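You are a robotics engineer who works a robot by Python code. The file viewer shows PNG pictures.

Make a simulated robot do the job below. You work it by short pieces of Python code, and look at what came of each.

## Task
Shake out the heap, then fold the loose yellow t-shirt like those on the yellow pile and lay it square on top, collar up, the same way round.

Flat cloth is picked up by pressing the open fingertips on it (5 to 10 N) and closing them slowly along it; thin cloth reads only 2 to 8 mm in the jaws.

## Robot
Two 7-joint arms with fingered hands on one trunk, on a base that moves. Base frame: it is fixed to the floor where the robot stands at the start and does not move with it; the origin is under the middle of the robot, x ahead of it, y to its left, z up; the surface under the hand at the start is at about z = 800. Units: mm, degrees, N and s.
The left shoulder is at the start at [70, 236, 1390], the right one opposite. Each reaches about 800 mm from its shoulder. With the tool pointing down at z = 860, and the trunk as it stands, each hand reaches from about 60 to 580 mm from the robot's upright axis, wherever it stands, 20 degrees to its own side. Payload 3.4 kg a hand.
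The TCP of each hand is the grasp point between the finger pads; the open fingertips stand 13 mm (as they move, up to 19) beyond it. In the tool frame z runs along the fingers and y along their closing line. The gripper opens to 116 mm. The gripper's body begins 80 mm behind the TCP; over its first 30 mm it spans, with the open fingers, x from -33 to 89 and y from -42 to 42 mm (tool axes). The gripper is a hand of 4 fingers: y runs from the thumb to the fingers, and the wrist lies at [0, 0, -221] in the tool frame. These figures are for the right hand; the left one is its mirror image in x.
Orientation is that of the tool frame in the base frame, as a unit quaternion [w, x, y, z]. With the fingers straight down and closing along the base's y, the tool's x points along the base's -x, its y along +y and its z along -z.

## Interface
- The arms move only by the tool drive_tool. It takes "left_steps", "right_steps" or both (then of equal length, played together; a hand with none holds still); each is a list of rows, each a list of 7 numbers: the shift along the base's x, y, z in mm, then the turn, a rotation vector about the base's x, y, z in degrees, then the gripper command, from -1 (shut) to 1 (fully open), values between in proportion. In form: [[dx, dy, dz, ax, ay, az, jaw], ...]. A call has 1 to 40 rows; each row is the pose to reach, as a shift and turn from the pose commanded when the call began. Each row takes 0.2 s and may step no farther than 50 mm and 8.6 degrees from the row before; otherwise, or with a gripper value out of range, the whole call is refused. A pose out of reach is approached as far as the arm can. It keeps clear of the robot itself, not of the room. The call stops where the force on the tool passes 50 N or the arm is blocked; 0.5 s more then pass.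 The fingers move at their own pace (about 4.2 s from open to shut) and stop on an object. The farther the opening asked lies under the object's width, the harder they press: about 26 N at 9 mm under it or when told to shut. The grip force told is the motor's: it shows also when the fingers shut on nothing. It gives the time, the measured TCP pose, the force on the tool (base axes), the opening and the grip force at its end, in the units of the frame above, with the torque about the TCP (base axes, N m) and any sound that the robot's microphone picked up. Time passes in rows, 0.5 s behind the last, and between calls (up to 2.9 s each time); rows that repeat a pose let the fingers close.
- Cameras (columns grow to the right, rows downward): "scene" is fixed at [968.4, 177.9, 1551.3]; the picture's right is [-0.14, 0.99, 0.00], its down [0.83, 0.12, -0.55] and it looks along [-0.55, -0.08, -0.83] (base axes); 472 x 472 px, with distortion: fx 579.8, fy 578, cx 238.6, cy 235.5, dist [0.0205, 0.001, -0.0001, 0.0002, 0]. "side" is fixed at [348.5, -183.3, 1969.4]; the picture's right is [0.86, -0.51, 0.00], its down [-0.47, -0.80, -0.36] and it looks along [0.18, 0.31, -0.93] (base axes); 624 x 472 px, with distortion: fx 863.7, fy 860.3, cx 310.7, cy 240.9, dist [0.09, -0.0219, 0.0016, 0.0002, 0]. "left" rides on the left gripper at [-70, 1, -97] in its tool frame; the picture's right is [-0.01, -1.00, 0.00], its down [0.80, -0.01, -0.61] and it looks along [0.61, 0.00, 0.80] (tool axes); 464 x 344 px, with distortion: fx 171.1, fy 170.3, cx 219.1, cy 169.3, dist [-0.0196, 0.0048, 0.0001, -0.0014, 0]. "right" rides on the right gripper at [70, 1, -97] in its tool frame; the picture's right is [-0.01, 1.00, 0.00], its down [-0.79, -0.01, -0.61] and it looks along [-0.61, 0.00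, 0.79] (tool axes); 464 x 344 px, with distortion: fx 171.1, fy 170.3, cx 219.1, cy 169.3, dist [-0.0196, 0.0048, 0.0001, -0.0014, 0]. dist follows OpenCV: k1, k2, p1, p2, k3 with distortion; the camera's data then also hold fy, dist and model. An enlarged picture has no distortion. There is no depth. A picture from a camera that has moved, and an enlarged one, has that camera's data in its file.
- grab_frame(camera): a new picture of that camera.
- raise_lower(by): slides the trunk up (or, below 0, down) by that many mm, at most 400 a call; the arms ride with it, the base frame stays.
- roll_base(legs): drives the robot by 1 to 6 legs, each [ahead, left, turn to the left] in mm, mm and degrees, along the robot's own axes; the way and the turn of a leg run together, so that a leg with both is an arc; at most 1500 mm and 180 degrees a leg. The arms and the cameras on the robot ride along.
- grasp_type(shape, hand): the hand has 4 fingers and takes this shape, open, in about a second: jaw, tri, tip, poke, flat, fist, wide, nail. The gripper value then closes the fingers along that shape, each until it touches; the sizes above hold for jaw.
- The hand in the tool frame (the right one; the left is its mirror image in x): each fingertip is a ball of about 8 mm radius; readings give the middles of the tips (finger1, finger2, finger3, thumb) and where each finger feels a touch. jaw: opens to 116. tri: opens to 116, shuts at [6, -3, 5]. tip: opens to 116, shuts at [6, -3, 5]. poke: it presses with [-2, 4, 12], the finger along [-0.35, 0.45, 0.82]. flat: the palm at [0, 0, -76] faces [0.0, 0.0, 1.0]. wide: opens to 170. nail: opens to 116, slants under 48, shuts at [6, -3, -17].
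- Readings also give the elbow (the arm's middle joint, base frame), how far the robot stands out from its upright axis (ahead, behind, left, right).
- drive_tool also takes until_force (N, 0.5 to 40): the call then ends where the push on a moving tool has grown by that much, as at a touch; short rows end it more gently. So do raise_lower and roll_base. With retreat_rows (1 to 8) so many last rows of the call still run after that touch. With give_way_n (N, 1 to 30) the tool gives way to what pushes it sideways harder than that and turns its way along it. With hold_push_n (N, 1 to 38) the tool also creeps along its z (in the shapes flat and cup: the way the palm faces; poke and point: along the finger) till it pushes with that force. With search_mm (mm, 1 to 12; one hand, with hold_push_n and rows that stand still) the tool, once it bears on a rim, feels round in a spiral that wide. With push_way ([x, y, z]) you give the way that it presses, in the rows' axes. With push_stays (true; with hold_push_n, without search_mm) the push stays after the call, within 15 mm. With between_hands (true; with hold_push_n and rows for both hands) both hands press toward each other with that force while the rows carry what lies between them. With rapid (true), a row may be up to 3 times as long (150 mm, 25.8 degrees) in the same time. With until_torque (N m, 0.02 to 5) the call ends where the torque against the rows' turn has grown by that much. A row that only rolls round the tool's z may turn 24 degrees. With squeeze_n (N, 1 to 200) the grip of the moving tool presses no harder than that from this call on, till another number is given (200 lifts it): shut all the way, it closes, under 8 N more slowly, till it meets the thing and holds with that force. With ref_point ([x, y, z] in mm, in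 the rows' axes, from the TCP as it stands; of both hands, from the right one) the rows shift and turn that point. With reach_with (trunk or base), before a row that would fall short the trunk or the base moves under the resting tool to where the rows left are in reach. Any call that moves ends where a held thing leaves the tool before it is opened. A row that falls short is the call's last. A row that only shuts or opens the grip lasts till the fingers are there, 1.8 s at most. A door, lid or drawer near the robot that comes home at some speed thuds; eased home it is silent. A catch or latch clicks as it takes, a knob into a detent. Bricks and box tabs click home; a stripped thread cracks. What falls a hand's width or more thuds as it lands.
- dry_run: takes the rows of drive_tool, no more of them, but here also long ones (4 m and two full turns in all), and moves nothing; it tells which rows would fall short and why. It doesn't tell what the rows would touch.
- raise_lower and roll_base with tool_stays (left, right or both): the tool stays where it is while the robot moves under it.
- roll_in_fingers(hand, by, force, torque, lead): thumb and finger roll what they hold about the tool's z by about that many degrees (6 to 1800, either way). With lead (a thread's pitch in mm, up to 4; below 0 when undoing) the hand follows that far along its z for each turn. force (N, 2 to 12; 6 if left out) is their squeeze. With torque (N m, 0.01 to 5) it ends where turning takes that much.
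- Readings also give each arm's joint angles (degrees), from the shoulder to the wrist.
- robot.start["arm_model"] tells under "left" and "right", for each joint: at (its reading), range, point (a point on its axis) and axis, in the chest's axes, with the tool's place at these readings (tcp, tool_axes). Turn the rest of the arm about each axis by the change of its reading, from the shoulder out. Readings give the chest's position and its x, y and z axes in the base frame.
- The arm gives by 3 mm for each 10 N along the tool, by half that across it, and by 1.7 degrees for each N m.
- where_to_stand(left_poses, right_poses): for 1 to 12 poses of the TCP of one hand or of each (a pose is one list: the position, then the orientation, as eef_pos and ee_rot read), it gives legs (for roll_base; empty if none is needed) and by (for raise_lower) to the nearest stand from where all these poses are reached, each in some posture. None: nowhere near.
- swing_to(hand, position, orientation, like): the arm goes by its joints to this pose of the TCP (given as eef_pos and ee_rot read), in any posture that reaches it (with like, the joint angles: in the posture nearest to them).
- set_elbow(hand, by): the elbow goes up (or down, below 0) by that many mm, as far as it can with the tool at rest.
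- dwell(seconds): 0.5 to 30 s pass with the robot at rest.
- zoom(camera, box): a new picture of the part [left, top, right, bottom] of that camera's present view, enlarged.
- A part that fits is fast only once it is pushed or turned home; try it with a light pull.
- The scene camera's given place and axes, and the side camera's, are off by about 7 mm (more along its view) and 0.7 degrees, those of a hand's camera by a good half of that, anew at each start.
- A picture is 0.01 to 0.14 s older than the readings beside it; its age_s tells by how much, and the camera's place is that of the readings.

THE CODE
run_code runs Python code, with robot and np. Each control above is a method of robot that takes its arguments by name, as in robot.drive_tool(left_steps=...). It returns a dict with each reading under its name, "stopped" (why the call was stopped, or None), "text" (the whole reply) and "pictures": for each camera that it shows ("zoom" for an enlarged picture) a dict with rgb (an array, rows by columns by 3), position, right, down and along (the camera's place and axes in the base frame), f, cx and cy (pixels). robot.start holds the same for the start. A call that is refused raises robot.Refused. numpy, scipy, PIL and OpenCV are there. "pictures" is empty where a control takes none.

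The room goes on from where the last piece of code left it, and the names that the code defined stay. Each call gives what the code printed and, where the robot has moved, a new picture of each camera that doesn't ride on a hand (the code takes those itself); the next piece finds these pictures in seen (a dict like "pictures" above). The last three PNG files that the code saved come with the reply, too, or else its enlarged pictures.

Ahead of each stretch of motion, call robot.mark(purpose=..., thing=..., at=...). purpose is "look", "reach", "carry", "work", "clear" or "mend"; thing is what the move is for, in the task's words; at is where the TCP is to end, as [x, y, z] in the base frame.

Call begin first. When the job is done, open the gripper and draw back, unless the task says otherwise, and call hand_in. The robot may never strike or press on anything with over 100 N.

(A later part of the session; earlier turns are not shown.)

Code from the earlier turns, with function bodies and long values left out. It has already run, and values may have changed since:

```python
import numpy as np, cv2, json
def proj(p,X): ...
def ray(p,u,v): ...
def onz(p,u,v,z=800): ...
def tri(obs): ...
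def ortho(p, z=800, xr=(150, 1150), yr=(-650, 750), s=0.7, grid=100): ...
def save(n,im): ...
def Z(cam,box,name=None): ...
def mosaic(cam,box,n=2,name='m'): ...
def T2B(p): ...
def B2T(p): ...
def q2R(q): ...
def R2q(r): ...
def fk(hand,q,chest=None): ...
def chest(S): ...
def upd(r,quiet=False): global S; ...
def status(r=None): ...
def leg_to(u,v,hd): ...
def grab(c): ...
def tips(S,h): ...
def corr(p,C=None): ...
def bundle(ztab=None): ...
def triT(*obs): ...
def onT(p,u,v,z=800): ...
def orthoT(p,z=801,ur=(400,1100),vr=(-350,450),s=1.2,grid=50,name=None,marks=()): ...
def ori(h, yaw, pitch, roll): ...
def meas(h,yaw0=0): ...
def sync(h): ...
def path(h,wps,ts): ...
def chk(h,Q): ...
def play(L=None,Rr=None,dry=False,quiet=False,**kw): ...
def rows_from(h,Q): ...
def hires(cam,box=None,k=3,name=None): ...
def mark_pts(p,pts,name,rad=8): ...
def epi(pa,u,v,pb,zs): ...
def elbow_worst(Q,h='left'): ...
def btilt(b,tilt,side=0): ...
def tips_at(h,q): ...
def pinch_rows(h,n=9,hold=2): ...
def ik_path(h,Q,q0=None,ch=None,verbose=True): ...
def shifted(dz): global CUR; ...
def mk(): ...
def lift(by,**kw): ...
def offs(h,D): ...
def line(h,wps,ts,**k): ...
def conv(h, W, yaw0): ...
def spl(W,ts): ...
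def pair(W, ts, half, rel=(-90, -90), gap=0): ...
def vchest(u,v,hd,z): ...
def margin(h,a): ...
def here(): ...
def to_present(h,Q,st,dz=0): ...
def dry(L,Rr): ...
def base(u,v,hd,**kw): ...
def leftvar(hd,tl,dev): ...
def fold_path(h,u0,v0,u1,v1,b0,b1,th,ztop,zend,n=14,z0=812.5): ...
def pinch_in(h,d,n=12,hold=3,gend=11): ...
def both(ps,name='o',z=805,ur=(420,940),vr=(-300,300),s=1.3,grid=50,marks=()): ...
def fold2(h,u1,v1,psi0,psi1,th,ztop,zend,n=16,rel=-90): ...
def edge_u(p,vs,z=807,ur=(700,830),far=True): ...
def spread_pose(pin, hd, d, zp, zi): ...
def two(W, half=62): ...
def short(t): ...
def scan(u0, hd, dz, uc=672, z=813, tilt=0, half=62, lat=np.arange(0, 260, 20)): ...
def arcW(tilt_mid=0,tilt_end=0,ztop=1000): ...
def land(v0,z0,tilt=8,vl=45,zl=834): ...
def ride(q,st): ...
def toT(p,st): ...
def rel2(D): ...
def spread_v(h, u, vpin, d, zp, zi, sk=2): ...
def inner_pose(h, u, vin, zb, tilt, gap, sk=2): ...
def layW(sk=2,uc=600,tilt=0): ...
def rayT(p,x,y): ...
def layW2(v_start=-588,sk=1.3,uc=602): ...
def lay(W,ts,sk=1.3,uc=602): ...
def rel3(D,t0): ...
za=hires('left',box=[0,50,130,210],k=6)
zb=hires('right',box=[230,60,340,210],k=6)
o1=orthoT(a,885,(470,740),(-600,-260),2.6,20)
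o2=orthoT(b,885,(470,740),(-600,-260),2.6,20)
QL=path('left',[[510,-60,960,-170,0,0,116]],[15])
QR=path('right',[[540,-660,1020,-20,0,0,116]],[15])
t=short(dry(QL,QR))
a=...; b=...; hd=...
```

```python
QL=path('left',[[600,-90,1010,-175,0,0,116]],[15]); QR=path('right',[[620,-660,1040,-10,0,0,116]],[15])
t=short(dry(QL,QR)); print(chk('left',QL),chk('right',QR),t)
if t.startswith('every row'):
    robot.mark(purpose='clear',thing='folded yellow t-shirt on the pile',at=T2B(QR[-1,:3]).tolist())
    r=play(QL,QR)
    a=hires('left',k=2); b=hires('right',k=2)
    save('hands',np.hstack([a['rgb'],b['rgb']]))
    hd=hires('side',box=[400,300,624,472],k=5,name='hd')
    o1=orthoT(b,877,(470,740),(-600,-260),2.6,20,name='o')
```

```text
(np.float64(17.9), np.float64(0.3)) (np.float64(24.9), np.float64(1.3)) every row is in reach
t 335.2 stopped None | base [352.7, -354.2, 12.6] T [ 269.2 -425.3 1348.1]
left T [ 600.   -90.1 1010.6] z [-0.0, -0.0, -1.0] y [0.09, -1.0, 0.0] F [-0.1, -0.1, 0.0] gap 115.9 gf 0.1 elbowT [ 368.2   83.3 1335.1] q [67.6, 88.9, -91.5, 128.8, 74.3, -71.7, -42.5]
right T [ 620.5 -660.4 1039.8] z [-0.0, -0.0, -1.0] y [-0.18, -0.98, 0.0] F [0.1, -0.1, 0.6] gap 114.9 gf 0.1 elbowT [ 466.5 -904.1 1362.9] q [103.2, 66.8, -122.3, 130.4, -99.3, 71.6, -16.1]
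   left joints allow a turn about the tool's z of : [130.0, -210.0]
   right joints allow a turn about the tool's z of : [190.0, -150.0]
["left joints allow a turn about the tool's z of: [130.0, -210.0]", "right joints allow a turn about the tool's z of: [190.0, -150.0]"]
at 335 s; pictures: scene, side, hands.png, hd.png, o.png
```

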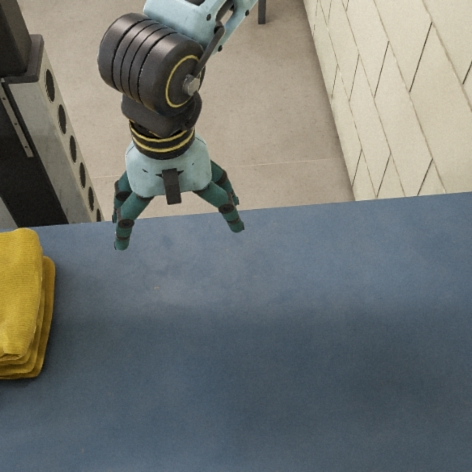

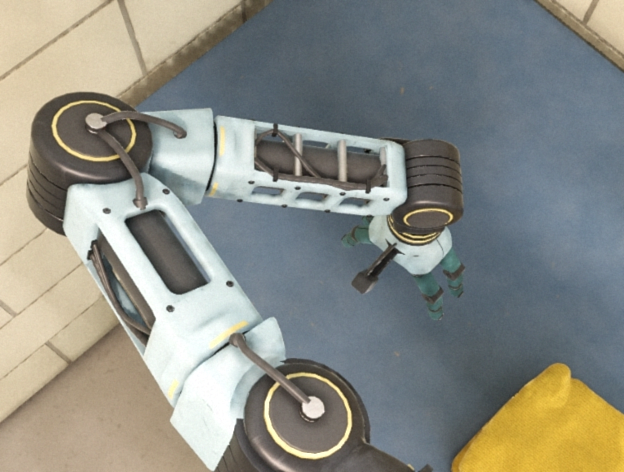

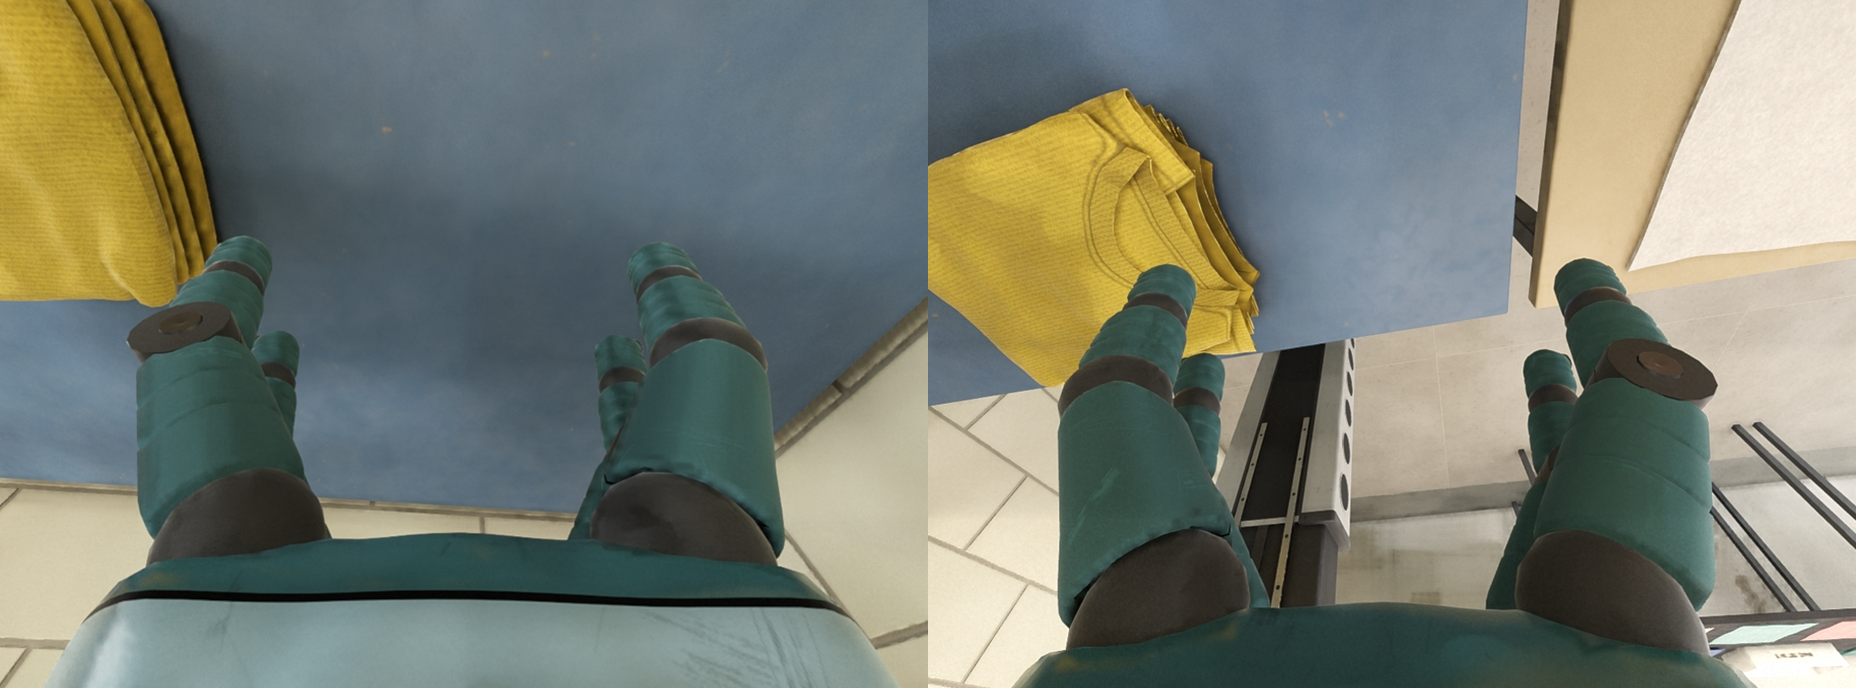

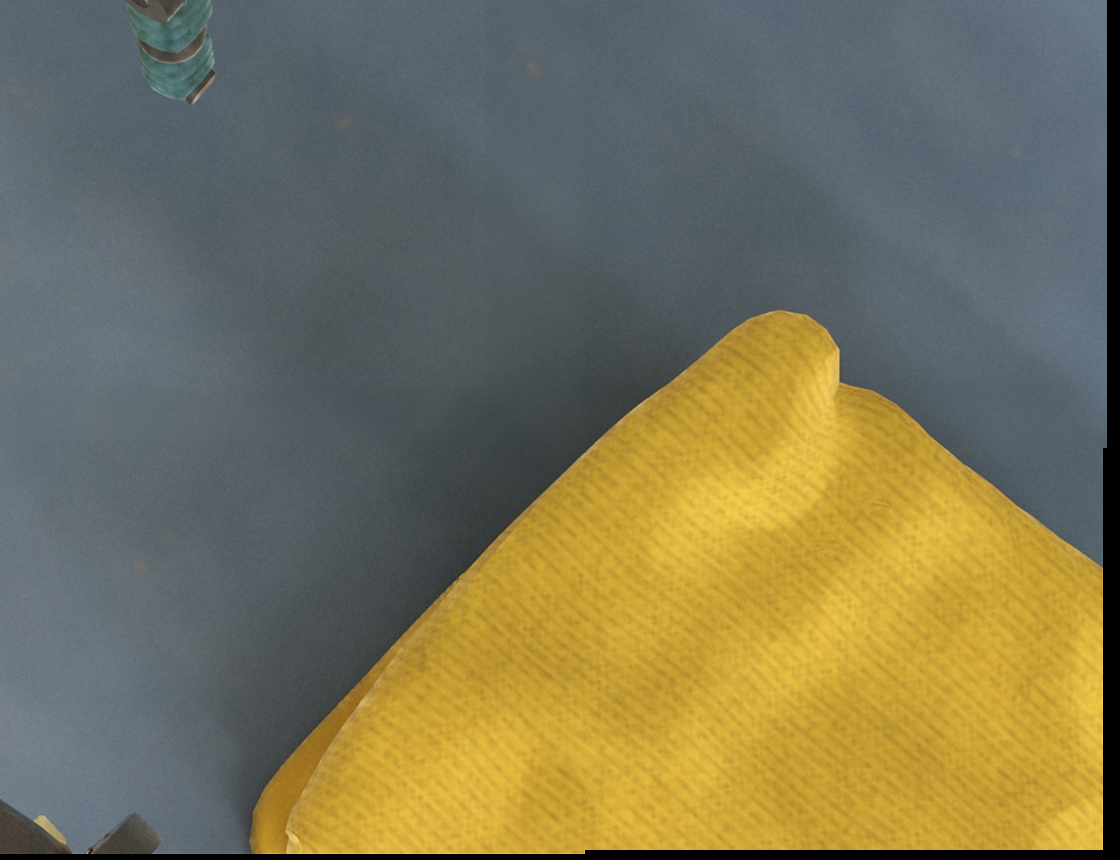

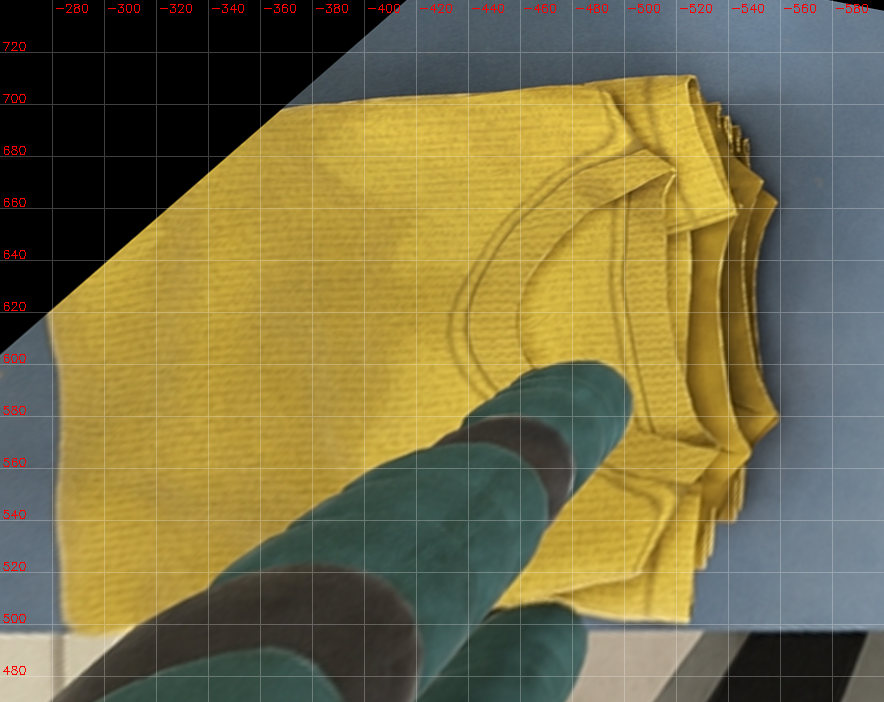

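```python
zb=hires('right',box=[0,30,190,200],k=6,name='zb')
s0=robot.start['pictures']['scene']['rgb'][210:400,0:90]; s1=grab('scene')['rgb'][210:400,0:90]
save('cmp',cv2.resize(np.hstack([s0,s1]),None,fx=5,fy=5,interpolation=cv2.INTER_CUBIC))
for nm,s in (('start',s0),('now',s1)):
    y=(s[...,0].astype(int)-s[...,2]>40); print(nm,'pile outline: right col',np.where(y.any(0))[0].max(),'bottom row',np.where(y.any(1))[0].max())
```

```text
start pile outline: right col 54 bottom row 168
now pile outline: right col 54 bottom row 168
at 335 s; pictures: zb.png, cmp.png
```

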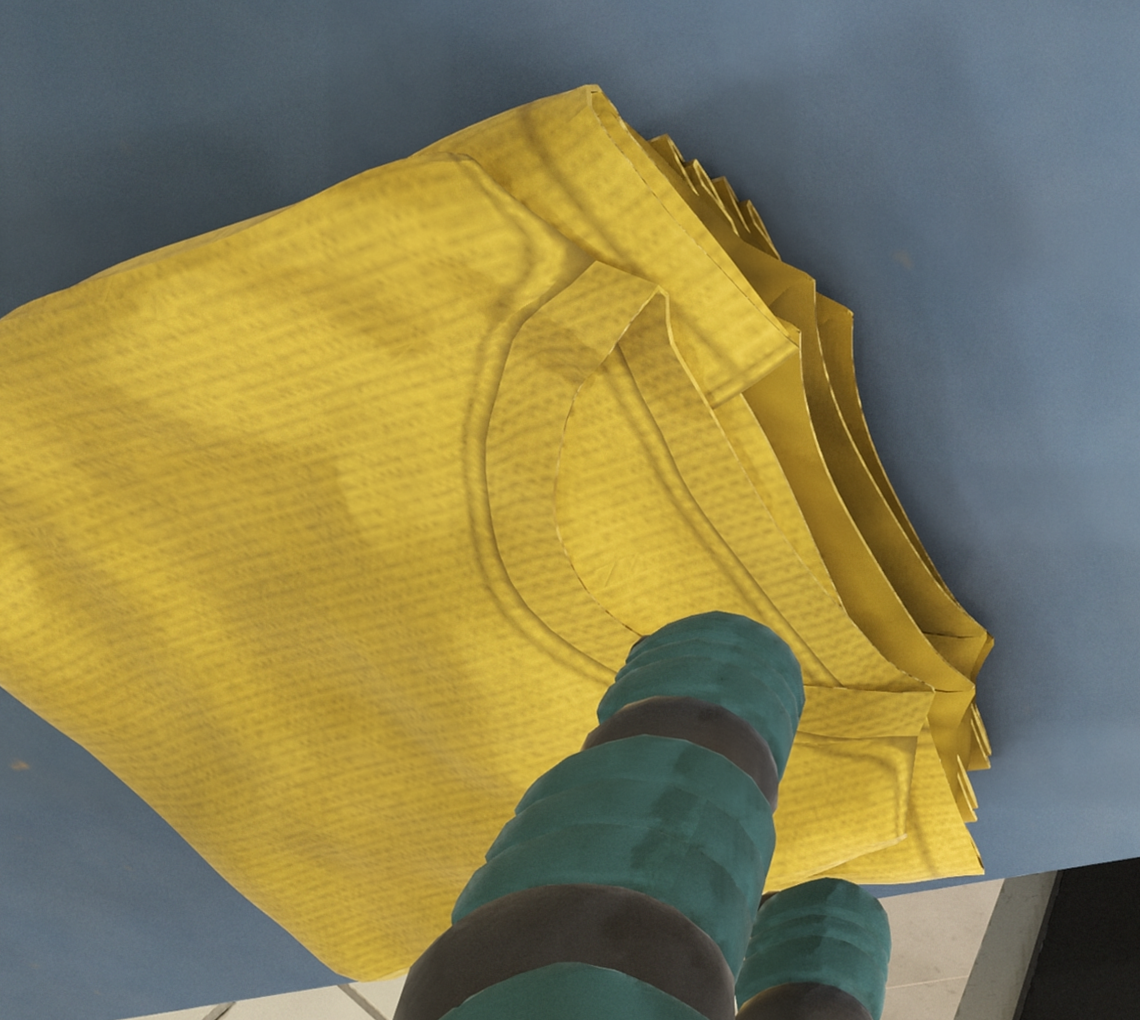

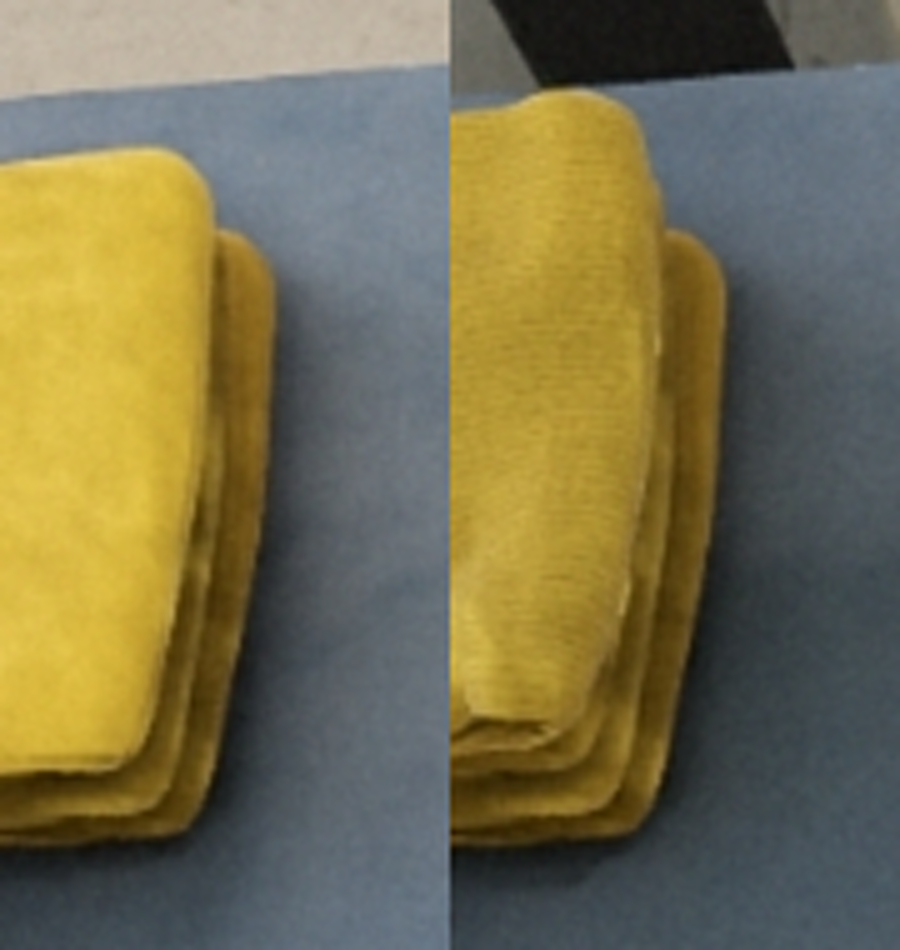

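Request:
hand_in()

```text
Handed in.
```

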